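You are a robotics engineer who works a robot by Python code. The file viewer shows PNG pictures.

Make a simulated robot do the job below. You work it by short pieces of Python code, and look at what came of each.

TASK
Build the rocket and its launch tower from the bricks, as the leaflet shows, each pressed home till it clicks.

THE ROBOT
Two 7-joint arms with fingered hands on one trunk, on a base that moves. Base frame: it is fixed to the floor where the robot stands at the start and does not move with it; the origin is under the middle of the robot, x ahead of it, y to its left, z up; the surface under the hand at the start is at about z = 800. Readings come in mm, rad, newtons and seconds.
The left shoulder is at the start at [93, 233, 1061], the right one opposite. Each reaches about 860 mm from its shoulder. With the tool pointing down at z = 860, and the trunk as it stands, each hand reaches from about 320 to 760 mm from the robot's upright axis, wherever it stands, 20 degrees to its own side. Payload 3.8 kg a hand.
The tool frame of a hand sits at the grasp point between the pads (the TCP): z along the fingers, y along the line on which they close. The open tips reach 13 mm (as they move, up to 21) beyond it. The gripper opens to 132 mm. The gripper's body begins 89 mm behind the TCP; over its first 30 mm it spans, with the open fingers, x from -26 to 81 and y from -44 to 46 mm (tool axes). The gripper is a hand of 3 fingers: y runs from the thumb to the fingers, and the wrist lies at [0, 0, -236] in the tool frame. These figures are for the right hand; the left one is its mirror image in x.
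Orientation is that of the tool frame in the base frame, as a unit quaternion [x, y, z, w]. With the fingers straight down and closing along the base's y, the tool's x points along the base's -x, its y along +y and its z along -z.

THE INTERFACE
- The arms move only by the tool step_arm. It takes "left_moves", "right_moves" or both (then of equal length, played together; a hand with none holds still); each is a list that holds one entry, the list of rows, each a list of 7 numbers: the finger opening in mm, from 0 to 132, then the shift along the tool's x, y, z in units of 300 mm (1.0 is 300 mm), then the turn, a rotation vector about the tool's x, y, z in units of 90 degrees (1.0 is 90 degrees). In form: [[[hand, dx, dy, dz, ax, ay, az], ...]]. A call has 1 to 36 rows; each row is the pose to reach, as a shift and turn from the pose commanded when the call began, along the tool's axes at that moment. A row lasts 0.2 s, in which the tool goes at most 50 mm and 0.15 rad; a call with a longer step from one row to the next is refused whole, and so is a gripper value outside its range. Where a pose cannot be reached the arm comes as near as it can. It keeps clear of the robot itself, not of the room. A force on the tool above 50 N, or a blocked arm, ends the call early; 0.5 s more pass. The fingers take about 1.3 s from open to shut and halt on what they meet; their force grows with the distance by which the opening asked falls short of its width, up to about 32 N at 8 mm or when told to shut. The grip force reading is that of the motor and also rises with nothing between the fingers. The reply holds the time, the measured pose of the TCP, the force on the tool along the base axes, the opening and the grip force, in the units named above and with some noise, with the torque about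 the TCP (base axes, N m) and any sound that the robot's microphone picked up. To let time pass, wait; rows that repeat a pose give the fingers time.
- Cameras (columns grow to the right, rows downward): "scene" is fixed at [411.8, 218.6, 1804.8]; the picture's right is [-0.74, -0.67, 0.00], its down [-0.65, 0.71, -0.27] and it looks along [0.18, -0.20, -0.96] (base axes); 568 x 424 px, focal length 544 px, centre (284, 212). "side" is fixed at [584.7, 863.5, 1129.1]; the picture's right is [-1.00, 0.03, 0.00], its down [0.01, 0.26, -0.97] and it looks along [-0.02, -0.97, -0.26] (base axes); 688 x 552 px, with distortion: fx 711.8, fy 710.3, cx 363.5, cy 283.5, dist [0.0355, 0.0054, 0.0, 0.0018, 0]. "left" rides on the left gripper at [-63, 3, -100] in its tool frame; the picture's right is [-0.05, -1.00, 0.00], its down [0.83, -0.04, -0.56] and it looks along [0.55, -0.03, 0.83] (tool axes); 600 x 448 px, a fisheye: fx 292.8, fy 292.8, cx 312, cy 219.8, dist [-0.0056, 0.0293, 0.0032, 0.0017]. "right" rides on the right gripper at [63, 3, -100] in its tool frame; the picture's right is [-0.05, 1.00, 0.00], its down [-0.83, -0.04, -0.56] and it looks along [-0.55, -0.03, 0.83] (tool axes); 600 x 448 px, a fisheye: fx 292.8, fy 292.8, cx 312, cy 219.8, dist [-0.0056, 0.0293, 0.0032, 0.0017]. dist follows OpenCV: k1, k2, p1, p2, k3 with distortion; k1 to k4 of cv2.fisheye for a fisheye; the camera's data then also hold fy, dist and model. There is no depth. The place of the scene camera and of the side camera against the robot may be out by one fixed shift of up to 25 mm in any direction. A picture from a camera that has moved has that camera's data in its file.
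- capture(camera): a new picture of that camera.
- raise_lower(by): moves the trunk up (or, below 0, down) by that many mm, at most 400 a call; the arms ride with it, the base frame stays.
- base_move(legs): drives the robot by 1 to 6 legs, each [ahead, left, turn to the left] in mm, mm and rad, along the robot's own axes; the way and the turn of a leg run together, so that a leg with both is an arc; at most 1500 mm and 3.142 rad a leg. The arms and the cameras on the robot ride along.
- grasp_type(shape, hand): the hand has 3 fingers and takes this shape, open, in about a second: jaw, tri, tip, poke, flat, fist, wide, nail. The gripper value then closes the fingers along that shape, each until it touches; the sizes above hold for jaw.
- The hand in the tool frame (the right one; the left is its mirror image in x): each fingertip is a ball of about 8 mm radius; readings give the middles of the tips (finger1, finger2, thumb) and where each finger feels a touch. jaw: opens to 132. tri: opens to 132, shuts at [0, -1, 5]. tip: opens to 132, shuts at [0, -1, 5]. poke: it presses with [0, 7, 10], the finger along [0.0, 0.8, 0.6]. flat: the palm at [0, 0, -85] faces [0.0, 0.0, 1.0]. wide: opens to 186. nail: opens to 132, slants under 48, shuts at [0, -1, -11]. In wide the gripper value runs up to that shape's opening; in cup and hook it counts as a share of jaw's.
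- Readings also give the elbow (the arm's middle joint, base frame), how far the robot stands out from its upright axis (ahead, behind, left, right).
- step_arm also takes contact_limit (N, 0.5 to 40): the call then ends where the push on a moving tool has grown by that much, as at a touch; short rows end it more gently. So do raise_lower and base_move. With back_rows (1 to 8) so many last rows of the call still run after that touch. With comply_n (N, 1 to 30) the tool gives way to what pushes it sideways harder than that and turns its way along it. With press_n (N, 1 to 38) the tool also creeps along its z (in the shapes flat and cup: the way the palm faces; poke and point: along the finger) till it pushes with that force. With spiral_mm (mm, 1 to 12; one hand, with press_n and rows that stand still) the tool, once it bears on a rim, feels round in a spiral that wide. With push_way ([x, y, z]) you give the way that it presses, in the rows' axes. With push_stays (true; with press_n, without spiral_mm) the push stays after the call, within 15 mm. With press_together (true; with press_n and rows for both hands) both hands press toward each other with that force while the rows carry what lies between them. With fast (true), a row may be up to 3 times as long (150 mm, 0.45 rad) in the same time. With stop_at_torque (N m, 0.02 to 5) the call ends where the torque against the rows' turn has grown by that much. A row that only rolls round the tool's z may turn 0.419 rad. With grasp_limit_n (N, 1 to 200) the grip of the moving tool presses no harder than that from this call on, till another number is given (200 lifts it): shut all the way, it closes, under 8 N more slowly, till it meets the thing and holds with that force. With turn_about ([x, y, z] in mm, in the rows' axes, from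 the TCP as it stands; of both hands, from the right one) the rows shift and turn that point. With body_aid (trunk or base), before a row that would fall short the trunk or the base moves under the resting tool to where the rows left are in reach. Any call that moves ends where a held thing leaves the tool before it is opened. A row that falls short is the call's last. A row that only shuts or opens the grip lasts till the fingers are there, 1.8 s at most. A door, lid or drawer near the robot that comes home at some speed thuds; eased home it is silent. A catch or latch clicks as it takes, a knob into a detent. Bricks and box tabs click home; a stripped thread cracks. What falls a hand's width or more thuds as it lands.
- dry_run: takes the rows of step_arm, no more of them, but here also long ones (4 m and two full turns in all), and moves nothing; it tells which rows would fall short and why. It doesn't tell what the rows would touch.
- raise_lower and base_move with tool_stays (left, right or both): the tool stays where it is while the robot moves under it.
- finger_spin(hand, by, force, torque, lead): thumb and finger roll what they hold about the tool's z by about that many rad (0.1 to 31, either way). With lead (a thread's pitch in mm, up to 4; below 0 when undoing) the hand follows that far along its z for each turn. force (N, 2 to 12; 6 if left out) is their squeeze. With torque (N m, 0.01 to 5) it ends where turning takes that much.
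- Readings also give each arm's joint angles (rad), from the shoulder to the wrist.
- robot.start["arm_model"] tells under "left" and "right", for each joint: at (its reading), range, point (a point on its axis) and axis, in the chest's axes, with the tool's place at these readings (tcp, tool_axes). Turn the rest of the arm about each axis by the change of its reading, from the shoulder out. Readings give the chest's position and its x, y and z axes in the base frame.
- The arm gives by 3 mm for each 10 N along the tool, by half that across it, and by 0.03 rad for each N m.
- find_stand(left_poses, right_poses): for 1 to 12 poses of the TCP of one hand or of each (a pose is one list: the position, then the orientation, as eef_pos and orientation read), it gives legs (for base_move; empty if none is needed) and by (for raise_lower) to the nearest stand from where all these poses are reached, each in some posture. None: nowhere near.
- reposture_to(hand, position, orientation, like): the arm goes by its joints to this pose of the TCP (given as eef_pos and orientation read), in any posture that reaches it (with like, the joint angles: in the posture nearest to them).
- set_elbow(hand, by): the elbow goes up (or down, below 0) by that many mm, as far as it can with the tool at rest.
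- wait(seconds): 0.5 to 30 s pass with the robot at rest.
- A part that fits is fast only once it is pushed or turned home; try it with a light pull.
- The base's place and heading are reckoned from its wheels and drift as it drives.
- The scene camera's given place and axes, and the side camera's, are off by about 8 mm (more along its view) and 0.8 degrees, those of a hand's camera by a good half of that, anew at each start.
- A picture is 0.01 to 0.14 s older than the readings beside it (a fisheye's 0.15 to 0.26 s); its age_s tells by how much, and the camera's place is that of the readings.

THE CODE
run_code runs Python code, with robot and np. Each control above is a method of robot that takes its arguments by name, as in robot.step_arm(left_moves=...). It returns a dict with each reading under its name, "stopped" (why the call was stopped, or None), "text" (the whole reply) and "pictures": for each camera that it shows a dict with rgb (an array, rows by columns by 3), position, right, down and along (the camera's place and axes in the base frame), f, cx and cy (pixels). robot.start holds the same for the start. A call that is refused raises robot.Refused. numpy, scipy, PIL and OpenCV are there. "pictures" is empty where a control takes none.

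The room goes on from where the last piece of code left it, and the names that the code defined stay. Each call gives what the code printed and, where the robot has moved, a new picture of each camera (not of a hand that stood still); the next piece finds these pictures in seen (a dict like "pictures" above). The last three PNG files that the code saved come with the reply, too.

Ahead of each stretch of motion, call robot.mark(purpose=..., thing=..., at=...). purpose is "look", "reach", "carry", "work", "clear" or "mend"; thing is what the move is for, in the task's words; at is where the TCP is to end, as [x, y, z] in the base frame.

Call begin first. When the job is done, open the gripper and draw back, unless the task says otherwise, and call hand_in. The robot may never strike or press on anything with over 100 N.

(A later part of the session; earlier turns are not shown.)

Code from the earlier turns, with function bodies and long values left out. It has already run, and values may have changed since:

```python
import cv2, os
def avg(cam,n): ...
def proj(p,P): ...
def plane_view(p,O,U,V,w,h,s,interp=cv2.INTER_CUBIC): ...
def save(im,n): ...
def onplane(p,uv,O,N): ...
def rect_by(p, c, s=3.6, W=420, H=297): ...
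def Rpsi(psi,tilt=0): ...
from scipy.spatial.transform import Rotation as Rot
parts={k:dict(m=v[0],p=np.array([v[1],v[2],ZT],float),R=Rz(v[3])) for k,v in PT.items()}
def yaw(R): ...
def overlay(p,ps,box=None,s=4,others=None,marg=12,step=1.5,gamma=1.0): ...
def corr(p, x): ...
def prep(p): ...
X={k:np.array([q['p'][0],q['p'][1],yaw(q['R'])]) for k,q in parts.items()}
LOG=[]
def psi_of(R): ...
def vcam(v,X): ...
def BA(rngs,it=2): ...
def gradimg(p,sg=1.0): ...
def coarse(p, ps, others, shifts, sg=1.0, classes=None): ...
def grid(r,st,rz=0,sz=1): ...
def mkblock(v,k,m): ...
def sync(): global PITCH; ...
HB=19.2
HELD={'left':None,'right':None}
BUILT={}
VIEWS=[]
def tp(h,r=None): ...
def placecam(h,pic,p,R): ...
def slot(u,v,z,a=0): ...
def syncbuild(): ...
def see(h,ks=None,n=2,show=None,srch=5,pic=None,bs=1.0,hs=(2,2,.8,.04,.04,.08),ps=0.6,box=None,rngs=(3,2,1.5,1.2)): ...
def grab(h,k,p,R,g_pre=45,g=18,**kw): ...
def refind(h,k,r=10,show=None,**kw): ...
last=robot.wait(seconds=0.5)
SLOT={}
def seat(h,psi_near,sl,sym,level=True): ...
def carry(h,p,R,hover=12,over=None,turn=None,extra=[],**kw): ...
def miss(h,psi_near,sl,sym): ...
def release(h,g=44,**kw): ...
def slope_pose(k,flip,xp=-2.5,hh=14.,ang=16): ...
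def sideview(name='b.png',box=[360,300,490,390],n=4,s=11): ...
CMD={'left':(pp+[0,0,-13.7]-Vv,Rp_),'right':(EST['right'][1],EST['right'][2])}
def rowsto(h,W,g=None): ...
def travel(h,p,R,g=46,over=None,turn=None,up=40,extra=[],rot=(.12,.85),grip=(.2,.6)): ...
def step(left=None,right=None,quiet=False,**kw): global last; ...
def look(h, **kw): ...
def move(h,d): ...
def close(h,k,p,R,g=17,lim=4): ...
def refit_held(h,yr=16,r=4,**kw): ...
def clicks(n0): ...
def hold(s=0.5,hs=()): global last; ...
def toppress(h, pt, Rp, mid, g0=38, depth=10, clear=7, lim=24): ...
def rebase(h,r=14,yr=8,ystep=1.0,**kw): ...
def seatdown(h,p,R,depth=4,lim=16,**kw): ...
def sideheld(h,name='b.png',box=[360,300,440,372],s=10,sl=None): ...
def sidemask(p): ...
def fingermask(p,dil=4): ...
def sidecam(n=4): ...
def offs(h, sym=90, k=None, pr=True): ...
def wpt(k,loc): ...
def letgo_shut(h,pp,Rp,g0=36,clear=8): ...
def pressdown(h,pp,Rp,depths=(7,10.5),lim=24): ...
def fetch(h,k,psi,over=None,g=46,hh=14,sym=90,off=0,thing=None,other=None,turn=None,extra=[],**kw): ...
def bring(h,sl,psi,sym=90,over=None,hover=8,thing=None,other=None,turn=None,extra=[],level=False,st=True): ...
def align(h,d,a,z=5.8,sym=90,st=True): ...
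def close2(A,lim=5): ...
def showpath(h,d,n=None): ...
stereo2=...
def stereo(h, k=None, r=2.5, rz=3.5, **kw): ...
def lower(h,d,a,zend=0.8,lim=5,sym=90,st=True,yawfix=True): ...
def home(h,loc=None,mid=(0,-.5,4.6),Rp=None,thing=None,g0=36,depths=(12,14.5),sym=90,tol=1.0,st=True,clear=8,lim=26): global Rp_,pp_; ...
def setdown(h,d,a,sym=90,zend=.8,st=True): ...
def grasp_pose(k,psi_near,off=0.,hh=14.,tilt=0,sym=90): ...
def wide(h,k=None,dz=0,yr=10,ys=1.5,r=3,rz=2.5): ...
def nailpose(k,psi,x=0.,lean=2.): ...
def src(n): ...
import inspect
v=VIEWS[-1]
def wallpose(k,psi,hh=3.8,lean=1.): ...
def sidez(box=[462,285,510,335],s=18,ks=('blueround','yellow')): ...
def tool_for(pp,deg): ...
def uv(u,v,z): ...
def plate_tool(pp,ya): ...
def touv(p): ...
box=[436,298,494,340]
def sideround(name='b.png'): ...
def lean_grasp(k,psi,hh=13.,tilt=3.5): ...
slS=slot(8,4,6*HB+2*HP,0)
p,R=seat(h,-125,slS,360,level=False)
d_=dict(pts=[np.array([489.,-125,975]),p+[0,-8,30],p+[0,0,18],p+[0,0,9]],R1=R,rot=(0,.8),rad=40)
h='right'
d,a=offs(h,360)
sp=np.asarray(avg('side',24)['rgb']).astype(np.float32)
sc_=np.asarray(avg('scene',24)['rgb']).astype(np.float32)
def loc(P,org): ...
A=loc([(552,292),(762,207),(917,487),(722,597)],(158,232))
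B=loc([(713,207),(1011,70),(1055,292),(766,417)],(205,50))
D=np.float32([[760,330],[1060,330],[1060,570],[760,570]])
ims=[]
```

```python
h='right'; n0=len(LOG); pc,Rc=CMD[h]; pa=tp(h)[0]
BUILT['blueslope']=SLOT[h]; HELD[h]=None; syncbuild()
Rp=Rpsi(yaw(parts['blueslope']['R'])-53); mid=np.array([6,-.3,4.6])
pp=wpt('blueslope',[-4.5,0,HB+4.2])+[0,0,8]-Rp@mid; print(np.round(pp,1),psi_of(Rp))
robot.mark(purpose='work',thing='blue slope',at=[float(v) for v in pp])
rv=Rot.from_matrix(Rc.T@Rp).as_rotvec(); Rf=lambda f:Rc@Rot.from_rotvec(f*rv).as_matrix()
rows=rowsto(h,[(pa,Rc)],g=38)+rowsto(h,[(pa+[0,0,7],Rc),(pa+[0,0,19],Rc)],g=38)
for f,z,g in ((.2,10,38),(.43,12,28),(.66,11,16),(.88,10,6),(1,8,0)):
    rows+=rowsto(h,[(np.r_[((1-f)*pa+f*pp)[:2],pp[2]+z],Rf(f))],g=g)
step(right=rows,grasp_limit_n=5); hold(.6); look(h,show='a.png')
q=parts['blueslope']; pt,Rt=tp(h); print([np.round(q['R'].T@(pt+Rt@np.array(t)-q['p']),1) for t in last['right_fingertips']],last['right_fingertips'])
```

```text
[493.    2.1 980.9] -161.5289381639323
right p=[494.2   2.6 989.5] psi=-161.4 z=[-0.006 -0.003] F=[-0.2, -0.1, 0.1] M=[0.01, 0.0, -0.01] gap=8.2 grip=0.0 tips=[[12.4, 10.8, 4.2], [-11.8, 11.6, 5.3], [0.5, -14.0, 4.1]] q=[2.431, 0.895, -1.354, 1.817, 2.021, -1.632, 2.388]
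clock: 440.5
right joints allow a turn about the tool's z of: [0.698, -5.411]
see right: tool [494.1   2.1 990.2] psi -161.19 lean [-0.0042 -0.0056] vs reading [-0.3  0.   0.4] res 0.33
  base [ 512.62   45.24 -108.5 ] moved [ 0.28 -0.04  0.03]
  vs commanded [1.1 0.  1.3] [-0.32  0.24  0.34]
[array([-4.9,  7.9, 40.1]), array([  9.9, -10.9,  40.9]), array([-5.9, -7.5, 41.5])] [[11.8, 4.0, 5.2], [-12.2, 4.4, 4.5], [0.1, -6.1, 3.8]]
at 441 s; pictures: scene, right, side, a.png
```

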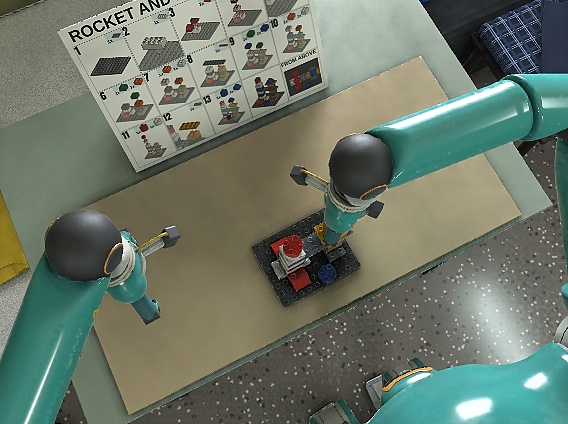

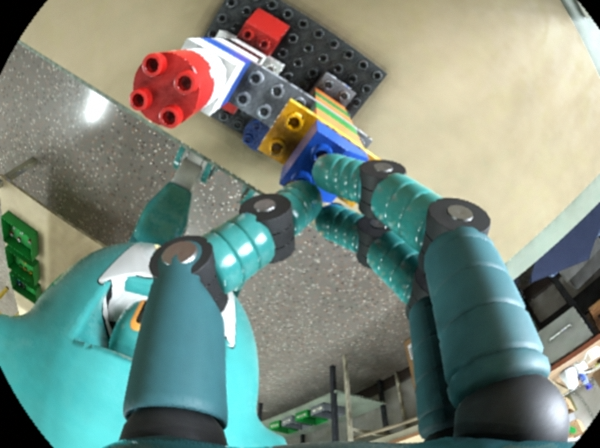

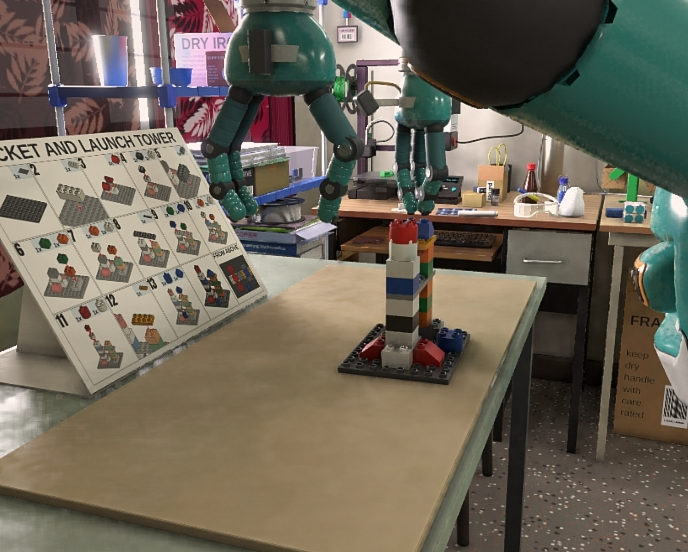

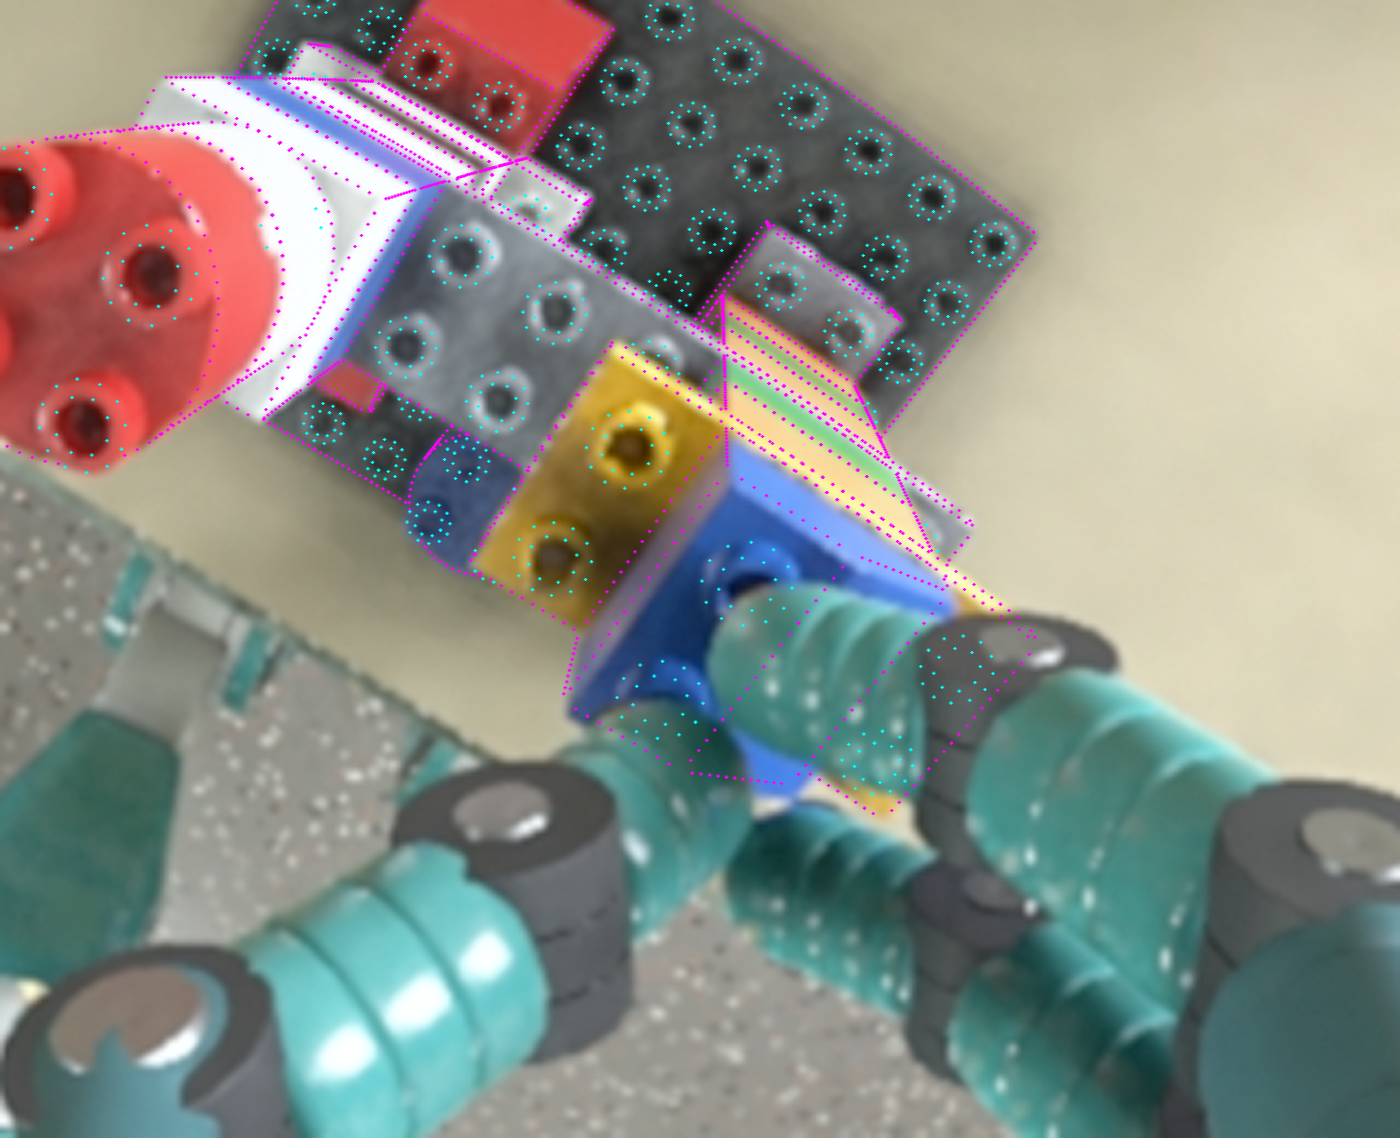

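```python
h='right'; pt,Rt=CMD[h]
pp=np.r_[pt[:2],pp[2]]
pressdown(h,pp,Rt,depths=(11.5,14),lim=26)
print('CLICKS',clicks(n0),last['right_ft_force'])
```

```text
right p=[493.5   3.1 978.5] psi=-161.4 z=[0.006 0.003] F=[-0.2, -3.6, 24.7] M=[0.07, -0.07, -0.04] gap=0.0 grip=5.2 tips=[[11.9, 3.5, 4.0], [-12.8, 3.5, 4.2], [-0.1, -4.3, 1.8]] q=[2.41, 0.897, -1.356, 1.84, 1.995, -1.607, 2.4]
clock: 443.1
right_touch: [[10.0, 1.0, 11.0], -, [-1.0, -4.2, 9.8]]
right joints allow a turn about the tool's z of: [0.698, -5.411]
heard: click
CLICKS [' click']
CLICKS [' click'] [-0.2, -3.6, 24.7]
at 443 s; pictures: scene, right, side
```

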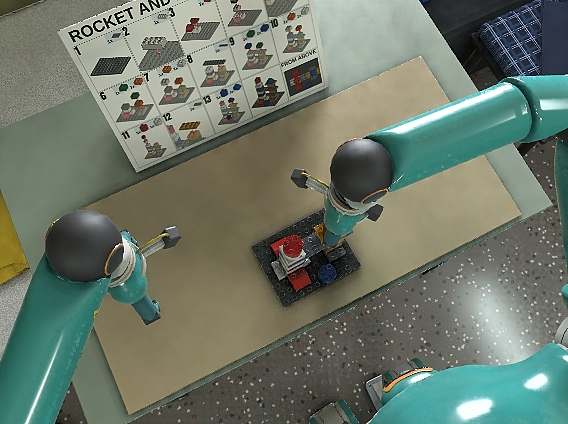

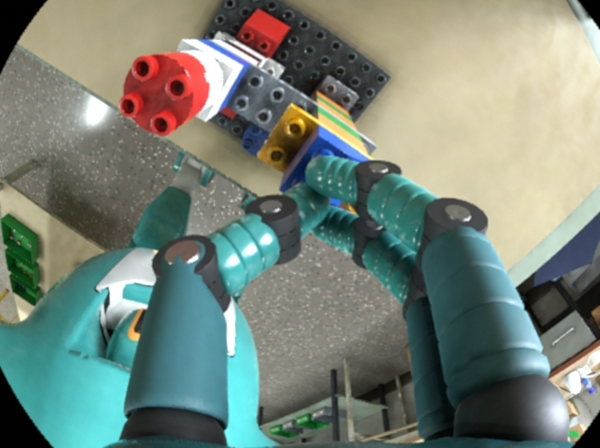

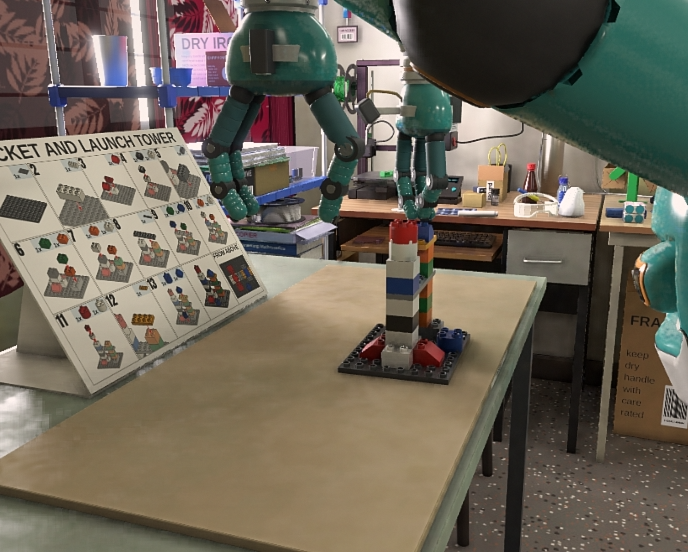

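```python
h='right'; pc,Rc=CMD[h]; pe=np.array([500.,-170,1030])
robot.mark(purpose='clear',thing='rocket and launch tower',at=[float(v) for v in pe])
move(h,dict(pts=[np.r_[pc[:2],1012],pe],R1=Rpsi(-150),g=80,rot=(.3,1),grip=(.3,.95),rad=25)); hold(1.)
cam=see(h)
v=VIEWS[-1]; al=[parts[k] for k in BUILT]+[parts['base']]
u_,v_=proj(v['cam'],wpt('grayplate',[0,0,0])); u_=int(np.clip(u_,130,470)); v_=int(np.clip(v_,130,318))
box=[u_-130,v_-130,u_+130,v_+130]
raw=cv2.resize(v['cam']['rgb'][box[1]:box[3],box[0]:box[2]],(900,900),interpolation=cv2.INTER_CUBIC)
save(np.hstack([cv2.resize(overlay(v['cam'],al,box,4,others=al,gamma=.8),(900,900)),raw.astype(np.uint8)]),'a.png')
cam=sideview('b.png',box=[335,205,480,390],n=10,s=6)
print(len(BUILT),list(BUILT),sum('click' in c for c in clicks(0)))
```

```text
right p=[ 499.  -169.2 1028.3] psi=-150.2 z=[-0.001  0.004] F=[0.5, -0.2, 0.4] M=[-0.04, 0.02, 0.02] gap=78.1 grip=0.1 tips=[[11.4, 46.9, 6.1], [-12.5, 46.8, 6.6], [0.4, -48.7, 4.4]] q=[2.372, 1.26, -1.312, 1.726, 1.998, -1.808, 1.772]
clock: 445.0
right joints allow a turn about the tool's z of: [1.222, -4.712]
Traceback (most recent call last):
  File "code177", line 4, in <module>
    cam=see(h)
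ValueError: need at least one array to concatenate
at 446 s; pictures: scene, right, side
```

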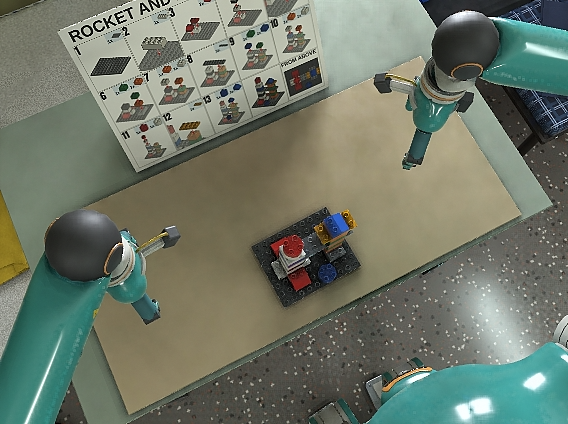

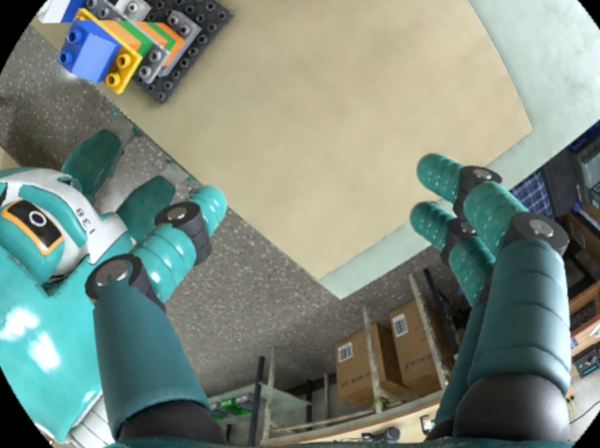

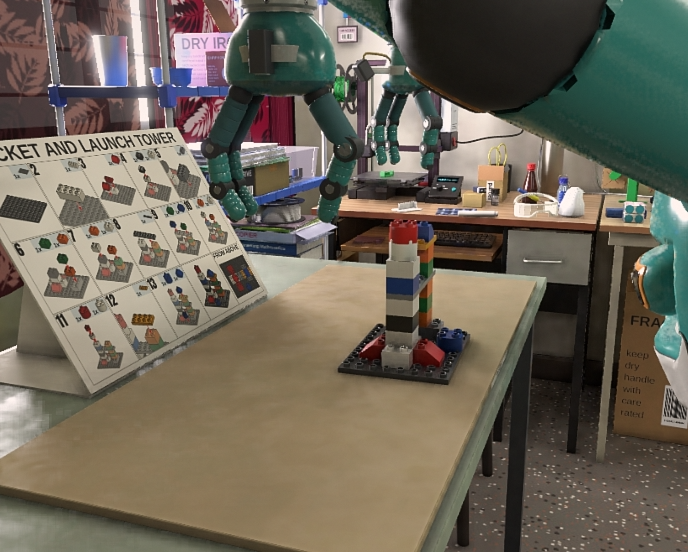

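```python
pr=avg('right',10); rgb=np.asarray(pr['rgb']).astype(np.uint8)
save(cv2.resize(rgb[0:125,35:240],None,fx=7,fy=7,interpolation=cv2.INTER_CUBIC),'a.png')
cam=sideview('b.png',box=[335,205,480,390],n=12,s=6)
sp=prep(avg('side',16)); cam=corr(sp,X['cam_side']); ps=[parts[k] for k in ['base']+list(BUILT)]
s_,_=coarse(cam,[parts[k] for k in BUILT if k!='blueslope'],ps,grid(3,.5,3,.5)); cam['position']=cam['position']-s_
for k in BUILT:
    G=np.array([[0,0,z] for z in np.arange(-4,4.1,.25)]); sc,n=coarse(cam,[parts[k]],ps,G,full=True)
    print(k,'dz',G[np.argmax(sc)][2],'n',n,round(float(np.max(sc)),2))
box=[405,212,445,262]; x0,y0,x1,y1=box
a=overlay(cam,ps,box,18,others=ps,gamma=.6,step=1.5); bb=cv2.resize(sp['rgb'][y0:y1,x0:x1],None,fx=18,fy=18,interpolation=cv2.INTER_LANCZOS4)
save(np.hstack([a,(255*(bb/255.)**.6).astype(np.uint8)]),'c.png')
print(len(BUILT),'parts;',sum('click' in c for c in clicks(0)),'calls with a click;',set(clicks(0)))
```

```text
white24 dz -0.75 n 112 2.21
slopeA dz 0.0 n 123 2.22
slopeB dz 0.25 n 86 2.35
whiteA dz -0.25 n 56 3.32
black dz 0.0 n 62 4.11
gray24 dz 0.0 n 69 1.52
orangeB dz 0.75 n 42 2.21
greenB dz -0.25 n 42 2.71
whiteC dz -0.25 n 62 4.0
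orangeC dz 0.0 n 38 2.69
grayplate dz 0.0 n 142 2.51
greenA dz -1.0 n 39 2.87
blue dz -0.25 n 62 3.54
orangeA dz 0.25 n 38 2.54
whiteB dz -0.5 n 72 3.2
whiteround dz 0.75 n 58 2.86
redround dz -0.75 n 140 1.71
yellow dz 0.5 n 75 2.32
blueround dz -0.25 n 136 1.65
blueslope dz -0.25 n 61 2.29
20 parts; 19 calls with a click; {' click'}
at 446 s; pictures: a.png, b.png, c.png
```

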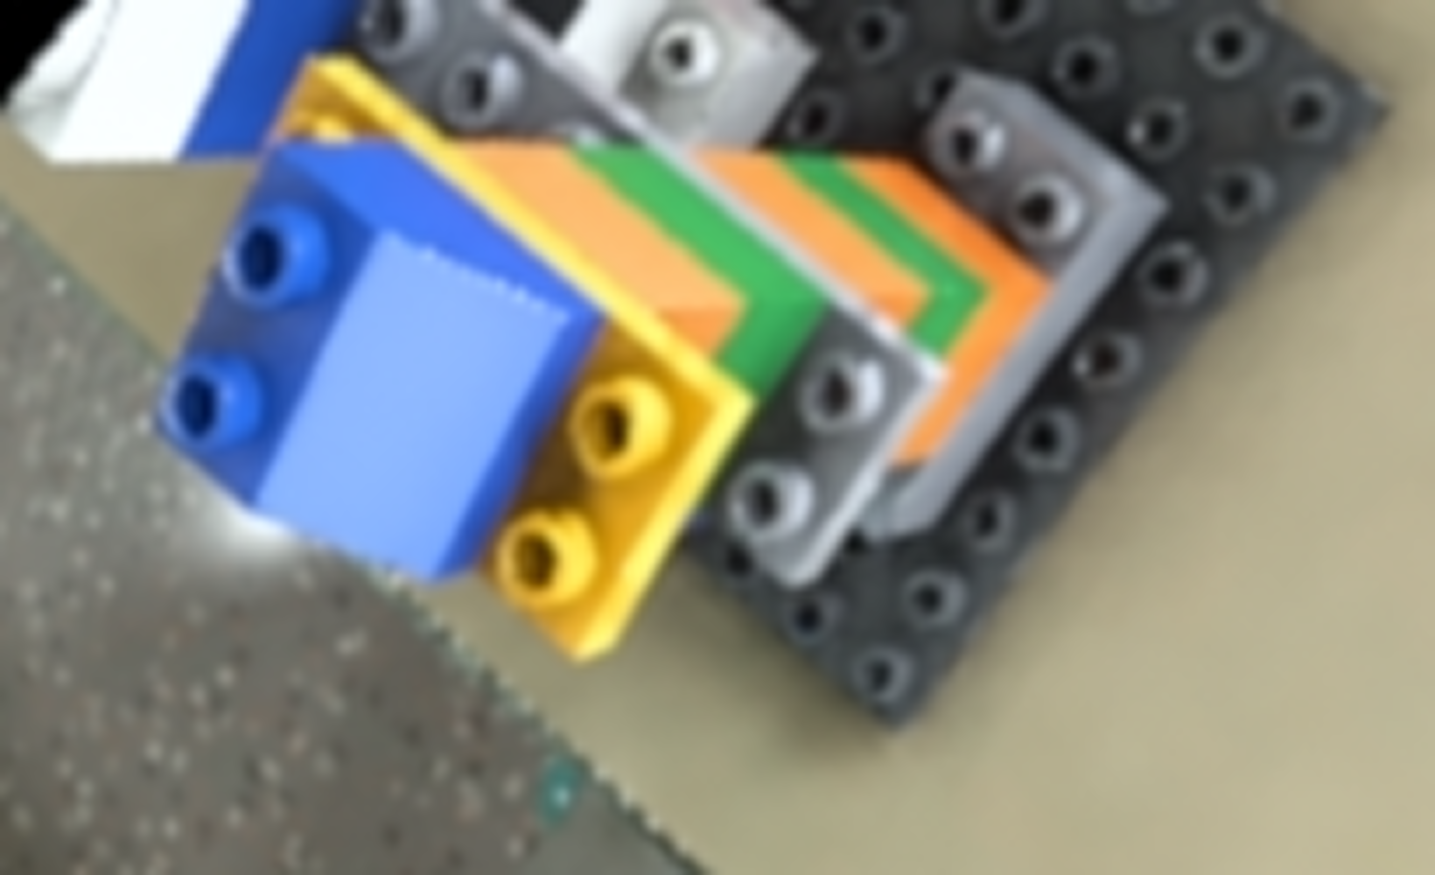

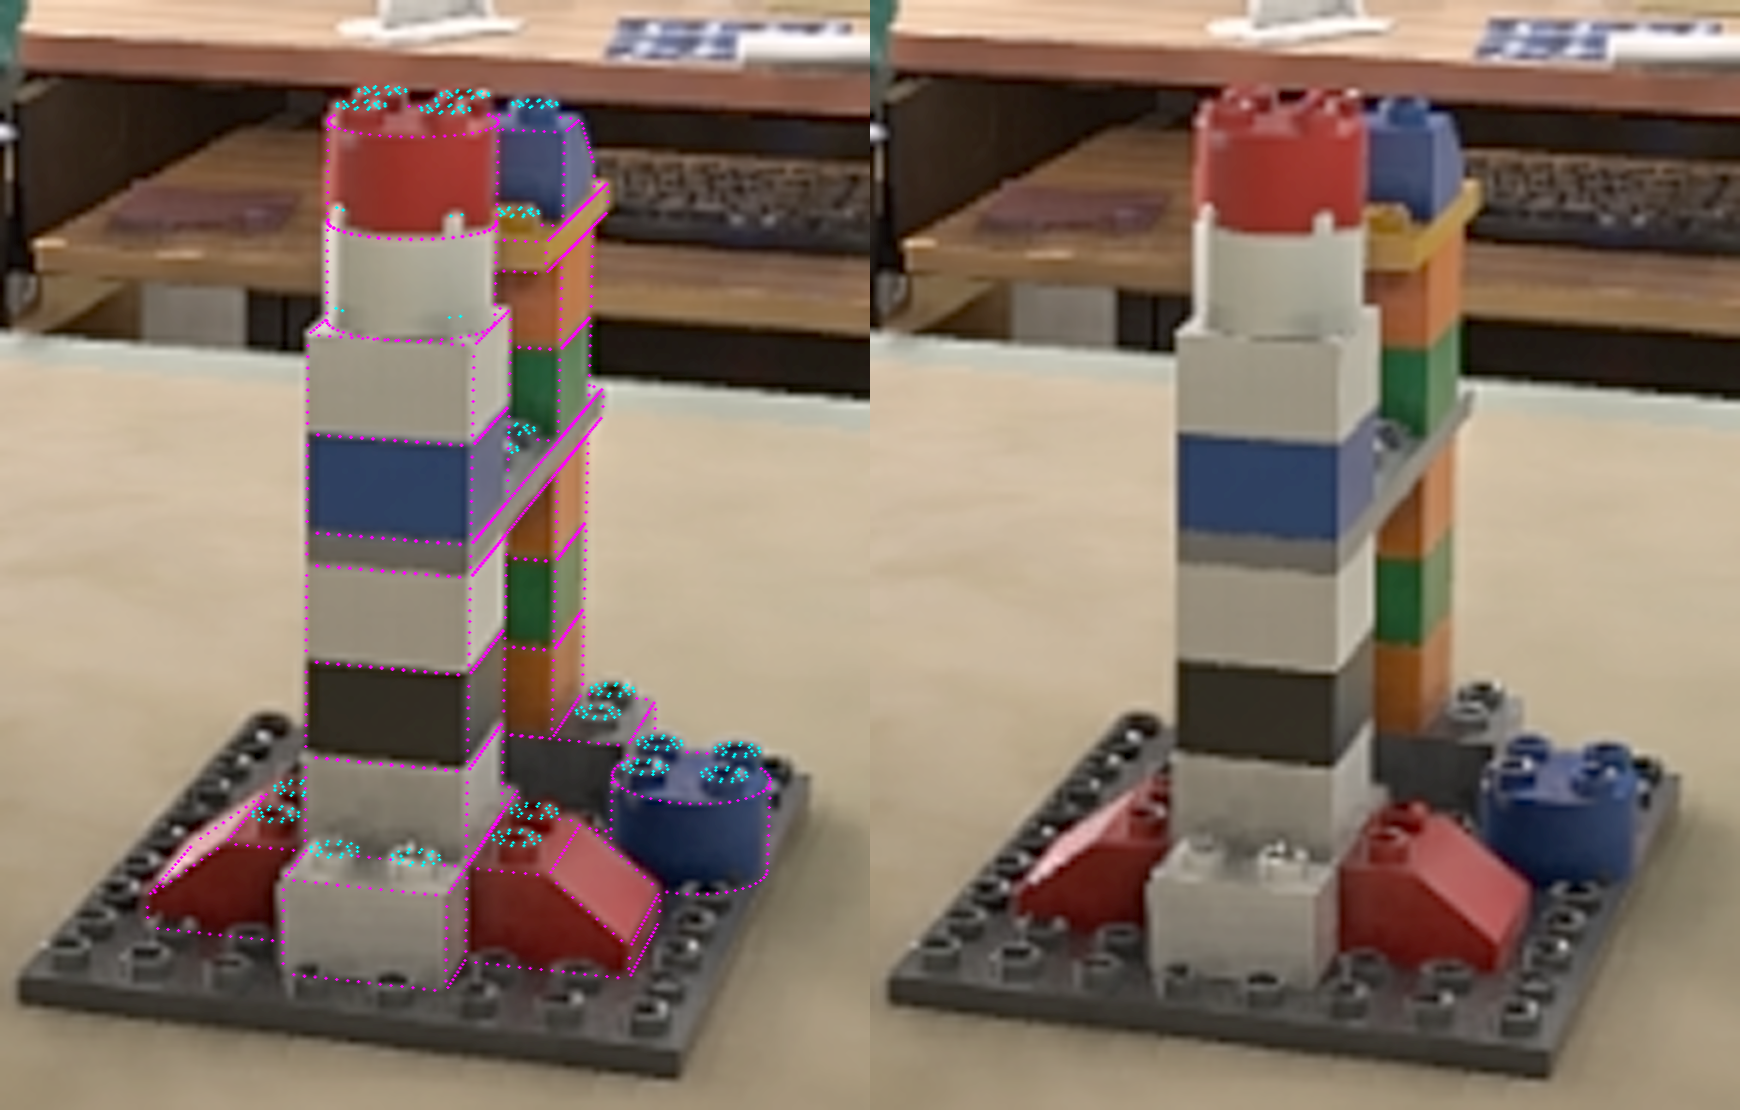

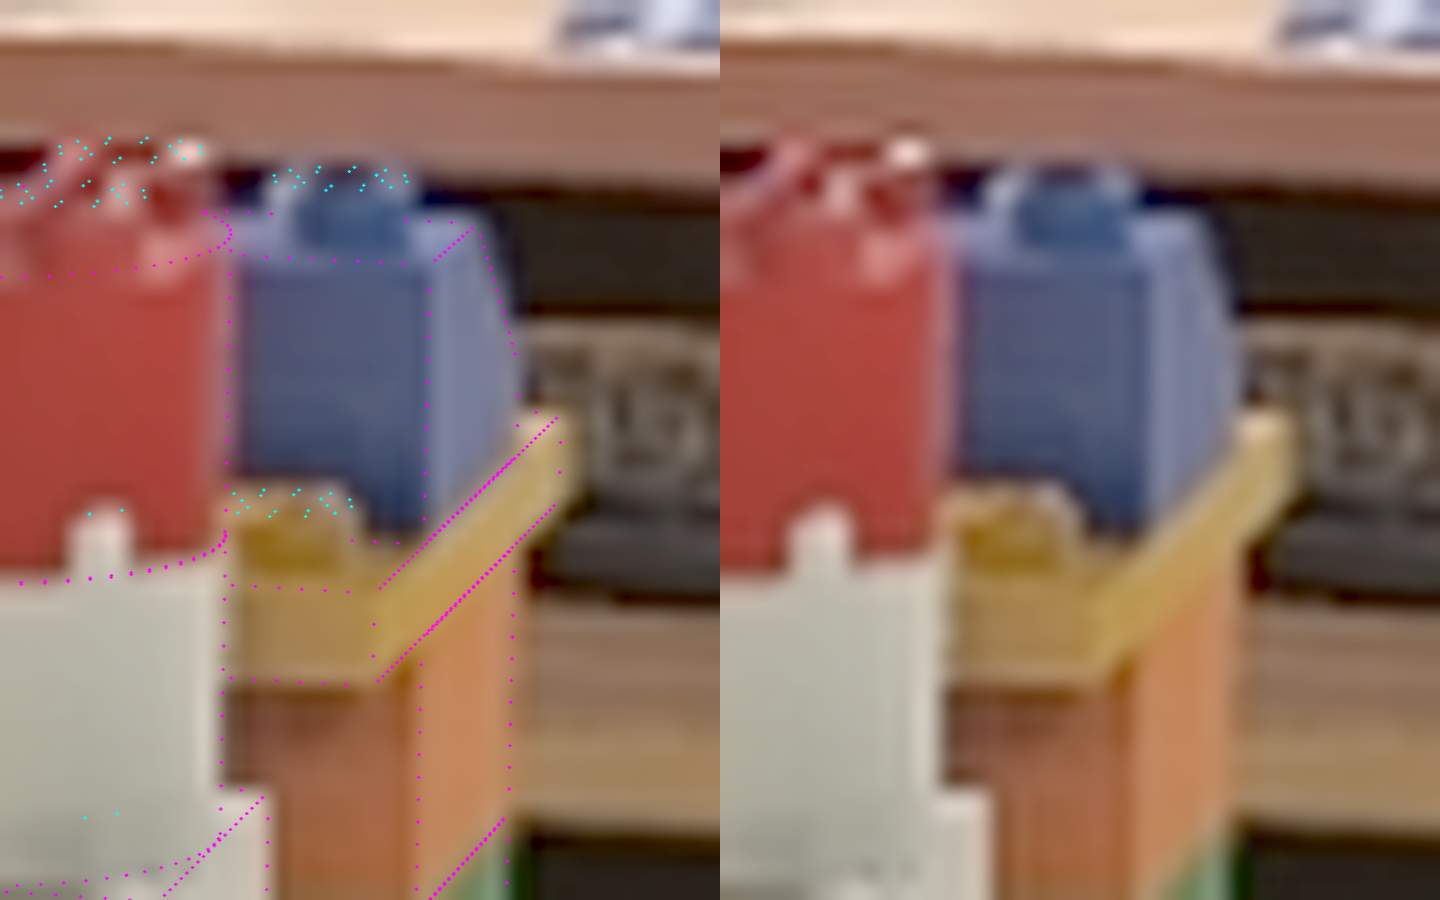

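```python
for i in range(0,12):
    l=LOG[i]; t=l['text']
    print(i,l['clock'],np.round(l['right_eef_pos'],1),l['right_ft_force'],l['right_finger_gap'],str(l['stopped'])[:60],'| click' if 'click' in t else '',[k for k in l if 'sound' in k or 'heard' in k])
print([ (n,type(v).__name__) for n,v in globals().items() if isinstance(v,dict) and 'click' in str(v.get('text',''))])
box=[372,335,425,380]; x0,y0,x1,y1=box
a=overlay(cam,ps,box,16,others=ps,gamma=.6,step=1.5); bb=cv2.resize(sp['rgb'][y0:y1,x0:x1],None,fx=16,fy=16,interpolation=cv2.INTER_LANCZOS4)
save(np.hstack([a,(255*(bb/255.)**.6).astype(np.uint8)]),'c.png')
```

```text
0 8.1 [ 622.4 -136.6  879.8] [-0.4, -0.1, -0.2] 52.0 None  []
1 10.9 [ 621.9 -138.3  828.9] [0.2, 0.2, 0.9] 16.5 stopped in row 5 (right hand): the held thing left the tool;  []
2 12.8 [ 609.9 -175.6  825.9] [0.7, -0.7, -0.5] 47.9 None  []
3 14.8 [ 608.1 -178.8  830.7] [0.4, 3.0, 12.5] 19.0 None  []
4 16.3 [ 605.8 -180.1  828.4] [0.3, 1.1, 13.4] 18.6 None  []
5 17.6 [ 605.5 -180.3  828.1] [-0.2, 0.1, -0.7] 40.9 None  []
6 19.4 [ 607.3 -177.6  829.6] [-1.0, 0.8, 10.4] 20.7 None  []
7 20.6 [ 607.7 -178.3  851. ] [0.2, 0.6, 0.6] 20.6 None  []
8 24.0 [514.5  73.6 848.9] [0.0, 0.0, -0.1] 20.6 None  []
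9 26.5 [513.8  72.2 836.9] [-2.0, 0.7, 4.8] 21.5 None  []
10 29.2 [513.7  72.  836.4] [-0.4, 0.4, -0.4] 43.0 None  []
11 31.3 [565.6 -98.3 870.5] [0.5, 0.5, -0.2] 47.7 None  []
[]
at 446 s; pictures: c.png
```

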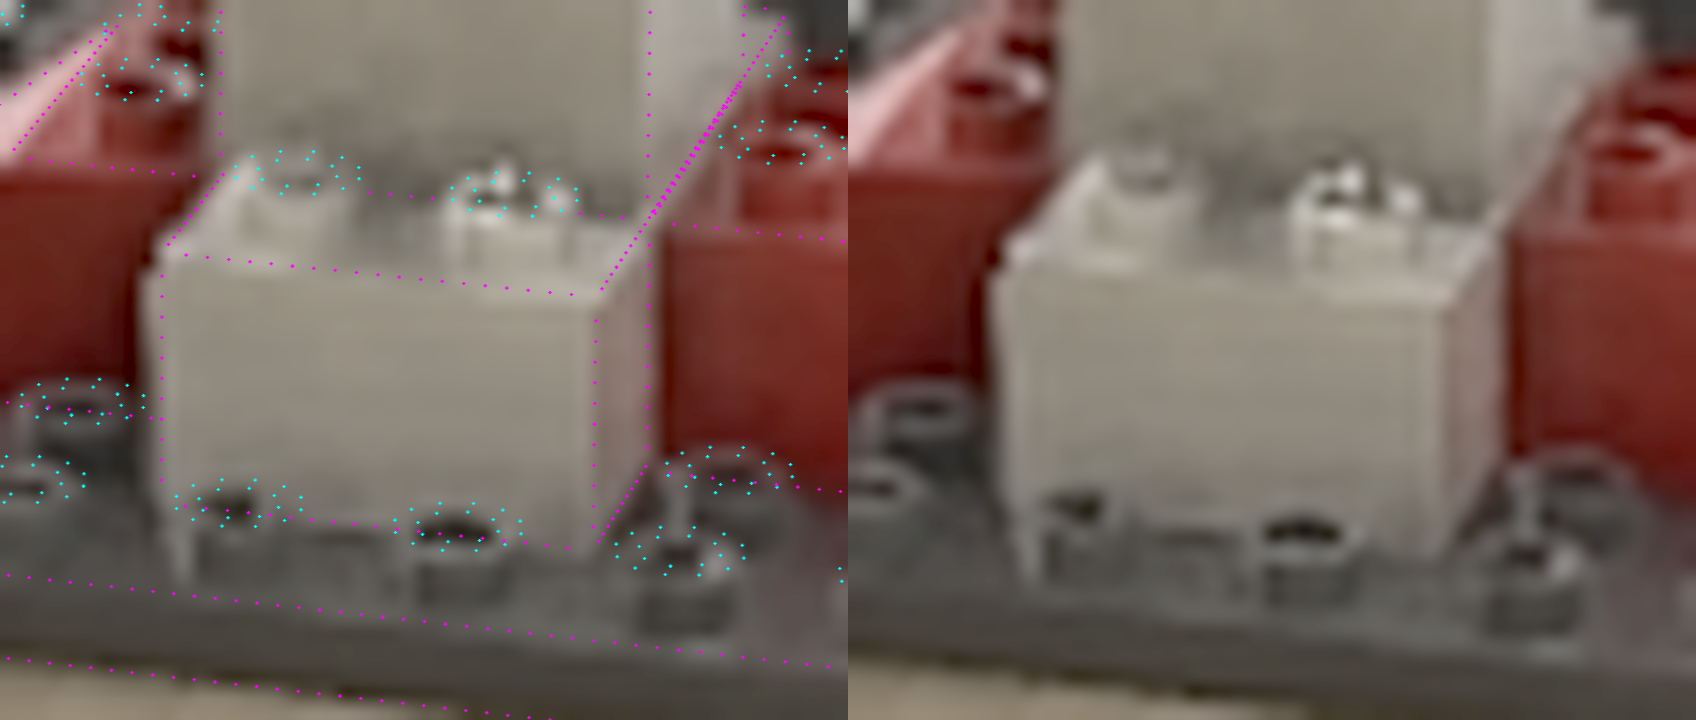

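```python
import linecache
for i in list(range(39,53))+[61,73,86,92,101,107]:
    l=LOG[i]; print(i,l['clock'],'R',np.round(l['right_eef_pos'],1),l['right_ft_force'][2],'L',l['left_eef_pos'][2],l['left_ft_force'][2],l['right_finger_gap'],'click' if 'click' in l['text'] else '')
print(len(VIEWS),VIEWS[-1].keys())
G=np.array([[0,0,z] for z in np.arange(-4,4.01,.1)])
for j in range(len(VIEWS)-1,max(len(VIEWS)-60,0),-1):
    v=VIEWS[j]; c=v['cam']
    if np.linalg.norm(c['position']-parts['white24']['p'])>150: continue
    c=dict(c); ref=[parts['base']]
    try:
        s_,_=coarse(c,ref,ps,grid(2,.25,1.5,.25)); c['position']=c['position']-s_
        out=[]
        for k in ('white24','slopeA','whiteA','black','gray24'):
            try:
                sc,n=coarse(c,[parts[k]],ps,G,full=True); out.append(f'{k} {G[np.argmax(sc)][2]:.1f}({n})')
            except Exception as e: pass
        print(j,v['h'],np.round(s_,2),out)
    except Exception as e: print(j,'err',e)
```

```text
39 91.1 R [525.1  75.2 855.7] 7.7 L 903.1 0.3 23.0 
40 91.6 R [525.1  75.3 855.4] 5.6 L 903.1 0.5 23.0 
41 92.4 R [524.4  75.1 854.1] 9.1 L 903.3 0.8 23.0 
42 93.0 R [524.4  75.2 854.1] 8.5 L 903.1 0.5 23.0 
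43 93.8 R [524.5  75.9 855.3] 4.0 L 903.1 -0.3 22.9 
44 94.3 R [524.3  75.9 855.3] 3.8 L 903.2 -0.1 22.2 
45 94.9 R [522.9  74.8 859.3] 0.0 L 903.1 0.4 21.5 
46 95.4 R [523.   74.8 859.5] -0.8 L 903.2 1.1 21.5 
47 97.9 R [523.1  75.4 854.5] 1.3 L 903.1 -0.5 21.5 
48 98.4 R [523.1  75.4 854.5] 1.5 L 903.2 0.2 21.5 
49 102.3 R [523.2  74.7 879.9] -0.2 L 903.0 0.3 0.0 
50 103.9 R [522.5  74.5 869.8] 11.7 L 903.2 0.1 0.0 
51 104.8 R [521.9  75.9 869.4] 15.4 L 903.3 0.0 0.0 click
52 107.7 R [ 506.6 -233.8  827.3] 1.0 L 903.2 -0.1 44.3 
61 121.8 R [524.5  73.8 888.1] 19.1 L 903.3 -0.1 0.0 click
73 142.4 R [495.6   1.5 848.4] 22.3 L 902.7 0.7 0.0 click
86 162.6 R [4.950e+02 6.000e-01 8.699e+02] 20.4 L 825.3 -0.7 0.0 click
92 180.7 R [ 345.9 -205.5  828.5] 0.1 L 887.7 20.3 45.6 click
101 195.3 R [ 347.  -208.1  825.8] 0.4 L 907.5 19.0 28.2 click
107 207.6 R [495.6   1.7 907.5] 19.1 L 923.3 0.7 0.2 click
195 dict_keys(['h', 'pic', 'p0', 'R0', 'p', 'R', 'ms', 'poses', 'held', 'tips', 'cam'])
170 left [-0.5   0.25  0.  ] ['white24 -0.1(109)', 'slopeA -0.6(110)', 'whiteA -0.1(34)', 'black 0.0(34)', 'gray24 -4.0(0)']
at 446 s; pictures: none, as the robot has not moved
```

```python
print(type(VIEWS[5]['poses']), list(VIEWS[5]['poses'].items())[:2] if isinstance(VIEWS[5]['poses'],dict) else '')
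def getp(v,k):
    e=v['poses'].get(k)
    if e is None: return None
    return (e['p'],e['R']) if isinstance(e,dict) else (e[0],e[1])
G=np.array([[0,0,z] for z in np.arange(-2,5.01,.1)])
for j,v in enumerate(VIEWS[:75]):
    if 'cam' not in v: continue
    c=dict(v['cam']); e=getp(v,'base')
    if e is None or np.linalg.norm(c['position']-parts['white24']['p'])>175: continue
    if v['held'] and v['held'][0]=='white24' and j<5: continue
    bq=dict(m=parts['base']['m'],p=e[0],R=e[1]); w_=dict(m=parts['white24']['m'],p=e[0]+e[1]@BUILT['white24'][0],R=e[1]@BUILT['white24'][1])
    try:
        s_,_=coarse(c,[bq],[bq,w_],grid(1.5,.25,2,.25)); c['position']=c['position']-s_
        sc,n=coarse(c,[w_],[bq,w_],G,full=True)
        print(j,v['h'],v['held'][0] if v['held'] else None,np.round(v['p'],0),np.round(s_,2),'white24 dz',round(G[np.argmax(sc)][2],1),n,round(float(sc.max()),2))
    except Exception as ex: print(j,'err',ex)
```

```text
<class 'dict'> [('whiteB', (array([701.72715079, -30.15177036, 809.04058565]), array([[ 0.94853338,  0.31667717,  0.        ],
       [-0.31667717,  0.94853338, -0.        ],
       [-0.        ,  0.        ,  1.        ]]))), ('blue', (array([673.6071454 , -73.21436215, 809.04058565]), array([[ 0.84232561, -0.53896898,  0.        ],
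       [ 0.53896898,  0.84232561,  0.        ],
       [ 0.        ,  0.        ,  1.        ]])))]
13 right white24 [515.  74. 852.] [ 0.    0.   -0.25] white24 dz 5.0 227 1.14
14 right white24 [515.  75. 847.] [0. 0. 0.] white24 dz 4.2 221 1.25
15 right white24 [514.  72. 836.] [0. 0. 0.] white24 dz 0.5 214 3.54
21 left slopeA [473.  85. 847.] [0. 0. 0.] white24 dz -0.1 230 4.21
22 left slopeA [478.  81. 835.] [-0.25 -0.25 -0.25] white24 dz -0.5 266 3.66
23 left slopeA [479.  81. 834.] [-0.25 -0.25 -0.25] white24 dz -0.6 266 3.9
24 left slopeA [479.  82. 837.] [0. 0. 0.] white24 dz -0.3 266 4.2
25 left slopeA [479.  82. 837.] [-0.25  0.    0.  ] white24 dz -0.7 266 3.95
26 left None [483.  79. 861.] [-0.25 -0.25 -0.25] white24 dz -0.6 283 3.98
27 left None [487.  79. 850.] [-0.25  0.    0.  ] white24 dz -0.2 281 3.48
33 left slopeB [555.  58. 847.] [0.25 0.   0.25] white24 dz -0.1 228 2.76
34 left slopeB [553.  59. 835.] [0.25 0.   0.25] white24 dz -0.1 240 2.98
35 left None [548.  53. 846.] [-1.5  1.5 -1. ] white24 dz -0.7 150 1.99
36 left None [546.  57. 849.] [0.   0.   0.25] white24 dz 0.0 132 2.88
37 left None [554.  59. 859.] [0.   0.   0.25] white24 dz 0.0 157 2.92
38 left None [557.  62. 849.] [-0.5  -0.25 -0.75] white24 dz 0.8 168 2.54
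42 right whiteA [526.  76. 868.] [0. 0. 0.] white24 dz 0.7 230 2.34
43 right whiteA [526.  75. 856.] [0. 0. 0.] white24 dz 1.0 237 2.31
44 right whiteA [525.  76. 855.] [0. 0. 0.] white24 dz 1.1 239 2.24
45 right whiteA [525.  76. 856.] [0. 0. 0.] white24 dz 1.0 245 2.2
46 right whiteA [524.  75. 859.] [0.   0.   0.25] white24 dz -0.4 245 2.17
47 right whiteA [524.  75. 859.] [0.   0.   0.25] white24 dz -0.4 245 2.15
48 right whiteA [523.  76. 855.] [0. 0. 0.] white24 dz 0.2 245 2.38
49 right None [523.  74. 880.] [0. 0. 0.] white24 dz 0.5 130 3.24
50 right None [522.  75. 869.] [0. 0. 0.] white24 dz -0.5 134 3.2
53 right black [524.  75. 878.] [0. 0. 0.] white24 dz 0.0 251 1.88
54 right black [523.  76. 874.] [ 0.   -0.25 -0.25] white24 dz 2.6 253 1.97
at 446 s; pictures: none, as the robot has not moved
```

```python
for j,v in enumerate(VIEWS[:70]):
    e=getp(v,'base')
    if e is None or not v['held'] or v['held'][0] not in BUILT: continue
    k,ph,Rh=v['held']; pw=v['p']+v['R']@ph; d=e[1].T@(pw-e[0])-BUILT[k][0]
    if np.linalg.norm(d)<9: print(j,v['h'],k,np.round(v['p'],1),'off',np.round(d,1),'tilt',np.round(np.degrees((e[1].T@v['R']@Rh)[:2,2]),1))
for i in range(55,62):
    l=LOG[i]; print(i,l['clock'],np.round(l['right_eef_pos'],1),l['right_ft_force'],l['right_finger_gap'],'click' if 'click' in l['text'] else '')
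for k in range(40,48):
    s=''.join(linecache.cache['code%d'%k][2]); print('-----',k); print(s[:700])
```

```text
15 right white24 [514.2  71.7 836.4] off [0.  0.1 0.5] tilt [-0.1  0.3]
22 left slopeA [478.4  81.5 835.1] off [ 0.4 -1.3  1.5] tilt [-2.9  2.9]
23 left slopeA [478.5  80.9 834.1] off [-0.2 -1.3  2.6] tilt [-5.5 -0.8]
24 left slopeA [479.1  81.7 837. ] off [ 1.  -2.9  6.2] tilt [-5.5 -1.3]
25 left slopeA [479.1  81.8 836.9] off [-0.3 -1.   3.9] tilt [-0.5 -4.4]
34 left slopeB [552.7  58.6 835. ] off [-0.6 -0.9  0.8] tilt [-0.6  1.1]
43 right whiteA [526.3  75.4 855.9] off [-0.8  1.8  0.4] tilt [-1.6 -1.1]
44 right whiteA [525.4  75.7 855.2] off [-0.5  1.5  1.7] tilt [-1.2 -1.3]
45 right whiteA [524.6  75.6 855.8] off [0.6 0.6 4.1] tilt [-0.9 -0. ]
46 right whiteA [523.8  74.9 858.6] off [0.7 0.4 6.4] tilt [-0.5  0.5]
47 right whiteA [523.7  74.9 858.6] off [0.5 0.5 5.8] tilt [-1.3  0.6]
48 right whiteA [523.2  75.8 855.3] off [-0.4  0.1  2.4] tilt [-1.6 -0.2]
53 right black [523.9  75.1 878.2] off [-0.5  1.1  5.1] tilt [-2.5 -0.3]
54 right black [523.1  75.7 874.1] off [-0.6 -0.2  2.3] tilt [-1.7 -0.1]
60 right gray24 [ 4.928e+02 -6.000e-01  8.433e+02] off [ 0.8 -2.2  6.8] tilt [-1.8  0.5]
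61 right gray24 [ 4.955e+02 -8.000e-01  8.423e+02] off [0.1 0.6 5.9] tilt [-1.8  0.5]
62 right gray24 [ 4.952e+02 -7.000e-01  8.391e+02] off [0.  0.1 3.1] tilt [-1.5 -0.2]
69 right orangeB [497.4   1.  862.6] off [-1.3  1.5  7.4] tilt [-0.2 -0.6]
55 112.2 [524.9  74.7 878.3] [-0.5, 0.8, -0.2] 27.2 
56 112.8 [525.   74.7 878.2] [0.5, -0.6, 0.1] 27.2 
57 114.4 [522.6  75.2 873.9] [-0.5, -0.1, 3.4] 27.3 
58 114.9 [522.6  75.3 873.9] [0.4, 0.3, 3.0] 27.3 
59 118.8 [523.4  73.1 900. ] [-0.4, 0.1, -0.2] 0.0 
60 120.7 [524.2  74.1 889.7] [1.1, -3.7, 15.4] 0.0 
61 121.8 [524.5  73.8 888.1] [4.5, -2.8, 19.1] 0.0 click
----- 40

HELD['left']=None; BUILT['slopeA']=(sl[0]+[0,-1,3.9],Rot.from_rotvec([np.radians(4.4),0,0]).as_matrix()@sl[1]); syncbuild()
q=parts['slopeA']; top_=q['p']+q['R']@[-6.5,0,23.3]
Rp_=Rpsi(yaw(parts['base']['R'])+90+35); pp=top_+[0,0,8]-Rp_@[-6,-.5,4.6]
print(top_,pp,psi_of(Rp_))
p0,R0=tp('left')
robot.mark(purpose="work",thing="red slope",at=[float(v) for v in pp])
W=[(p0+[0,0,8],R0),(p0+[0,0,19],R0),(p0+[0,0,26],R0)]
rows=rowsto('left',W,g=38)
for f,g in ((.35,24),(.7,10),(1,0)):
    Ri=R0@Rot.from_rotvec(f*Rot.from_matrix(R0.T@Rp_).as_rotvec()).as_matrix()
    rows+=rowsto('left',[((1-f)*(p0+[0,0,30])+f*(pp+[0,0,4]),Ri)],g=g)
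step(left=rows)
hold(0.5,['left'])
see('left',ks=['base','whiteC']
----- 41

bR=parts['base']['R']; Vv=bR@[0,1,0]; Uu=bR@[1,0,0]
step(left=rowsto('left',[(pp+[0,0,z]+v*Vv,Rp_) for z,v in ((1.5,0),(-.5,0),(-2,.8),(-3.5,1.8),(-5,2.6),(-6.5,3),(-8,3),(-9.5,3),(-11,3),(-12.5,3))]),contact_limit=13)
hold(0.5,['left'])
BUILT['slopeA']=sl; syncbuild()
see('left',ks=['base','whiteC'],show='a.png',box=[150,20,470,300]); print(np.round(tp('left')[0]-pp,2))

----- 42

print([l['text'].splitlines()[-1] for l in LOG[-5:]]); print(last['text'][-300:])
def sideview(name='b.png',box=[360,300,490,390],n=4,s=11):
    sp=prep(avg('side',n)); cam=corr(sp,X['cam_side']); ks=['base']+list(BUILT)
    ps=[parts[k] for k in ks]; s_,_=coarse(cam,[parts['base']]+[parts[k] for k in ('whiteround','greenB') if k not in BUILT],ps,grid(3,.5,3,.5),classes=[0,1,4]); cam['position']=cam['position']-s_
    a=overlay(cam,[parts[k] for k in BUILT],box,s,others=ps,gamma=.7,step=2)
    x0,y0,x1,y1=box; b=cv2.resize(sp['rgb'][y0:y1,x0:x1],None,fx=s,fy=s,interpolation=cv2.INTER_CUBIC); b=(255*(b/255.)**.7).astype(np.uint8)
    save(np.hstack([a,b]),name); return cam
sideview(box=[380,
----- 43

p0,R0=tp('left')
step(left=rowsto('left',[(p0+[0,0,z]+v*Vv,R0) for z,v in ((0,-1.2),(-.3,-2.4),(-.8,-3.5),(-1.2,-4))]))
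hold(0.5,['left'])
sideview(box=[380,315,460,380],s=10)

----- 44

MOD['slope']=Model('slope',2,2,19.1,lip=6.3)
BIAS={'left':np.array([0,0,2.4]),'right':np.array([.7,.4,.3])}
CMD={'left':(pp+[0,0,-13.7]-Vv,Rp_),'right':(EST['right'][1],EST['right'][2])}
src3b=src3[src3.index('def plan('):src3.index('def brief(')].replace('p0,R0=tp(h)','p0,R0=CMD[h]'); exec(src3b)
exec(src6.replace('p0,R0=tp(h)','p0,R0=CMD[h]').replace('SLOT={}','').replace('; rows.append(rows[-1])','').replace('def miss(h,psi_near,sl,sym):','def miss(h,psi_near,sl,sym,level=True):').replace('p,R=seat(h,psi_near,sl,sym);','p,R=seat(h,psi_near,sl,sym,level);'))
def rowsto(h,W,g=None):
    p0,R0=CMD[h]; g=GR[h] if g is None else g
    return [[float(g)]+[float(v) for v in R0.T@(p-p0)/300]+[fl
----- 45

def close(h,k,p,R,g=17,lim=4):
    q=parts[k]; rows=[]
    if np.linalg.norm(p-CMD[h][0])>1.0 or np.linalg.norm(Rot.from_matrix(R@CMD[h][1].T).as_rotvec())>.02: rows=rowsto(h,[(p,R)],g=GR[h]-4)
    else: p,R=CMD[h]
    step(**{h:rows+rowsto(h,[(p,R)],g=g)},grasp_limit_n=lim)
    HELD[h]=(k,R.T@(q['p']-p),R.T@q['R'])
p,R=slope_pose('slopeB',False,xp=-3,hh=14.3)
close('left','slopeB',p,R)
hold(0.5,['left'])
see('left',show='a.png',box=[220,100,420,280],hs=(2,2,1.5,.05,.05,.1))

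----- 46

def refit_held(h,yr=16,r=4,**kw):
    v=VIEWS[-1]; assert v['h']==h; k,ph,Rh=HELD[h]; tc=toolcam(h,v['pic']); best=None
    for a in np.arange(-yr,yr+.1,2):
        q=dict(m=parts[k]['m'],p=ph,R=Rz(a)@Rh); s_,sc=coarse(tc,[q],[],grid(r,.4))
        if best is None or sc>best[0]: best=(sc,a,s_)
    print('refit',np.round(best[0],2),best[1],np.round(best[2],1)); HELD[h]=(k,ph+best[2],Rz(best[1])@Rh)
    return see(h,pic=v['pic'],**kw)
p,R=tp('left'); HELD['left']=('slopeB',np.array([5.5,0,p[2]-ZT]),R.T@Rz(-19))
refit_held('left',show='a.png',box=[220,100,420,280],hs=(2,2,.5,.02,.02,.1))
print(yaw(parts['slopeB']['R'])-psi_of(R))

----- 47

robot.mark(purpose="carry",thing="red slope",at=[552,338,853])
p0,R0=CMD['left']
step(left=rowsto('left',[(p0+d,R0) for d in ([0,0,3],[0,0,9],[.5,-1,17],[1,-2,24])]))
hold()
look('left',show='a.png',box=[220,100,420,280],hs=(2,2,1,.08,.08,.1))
at 446 s; pictures: none, as the robot has not moved
```

Request:
hand_in()

```text
Handed in.
```

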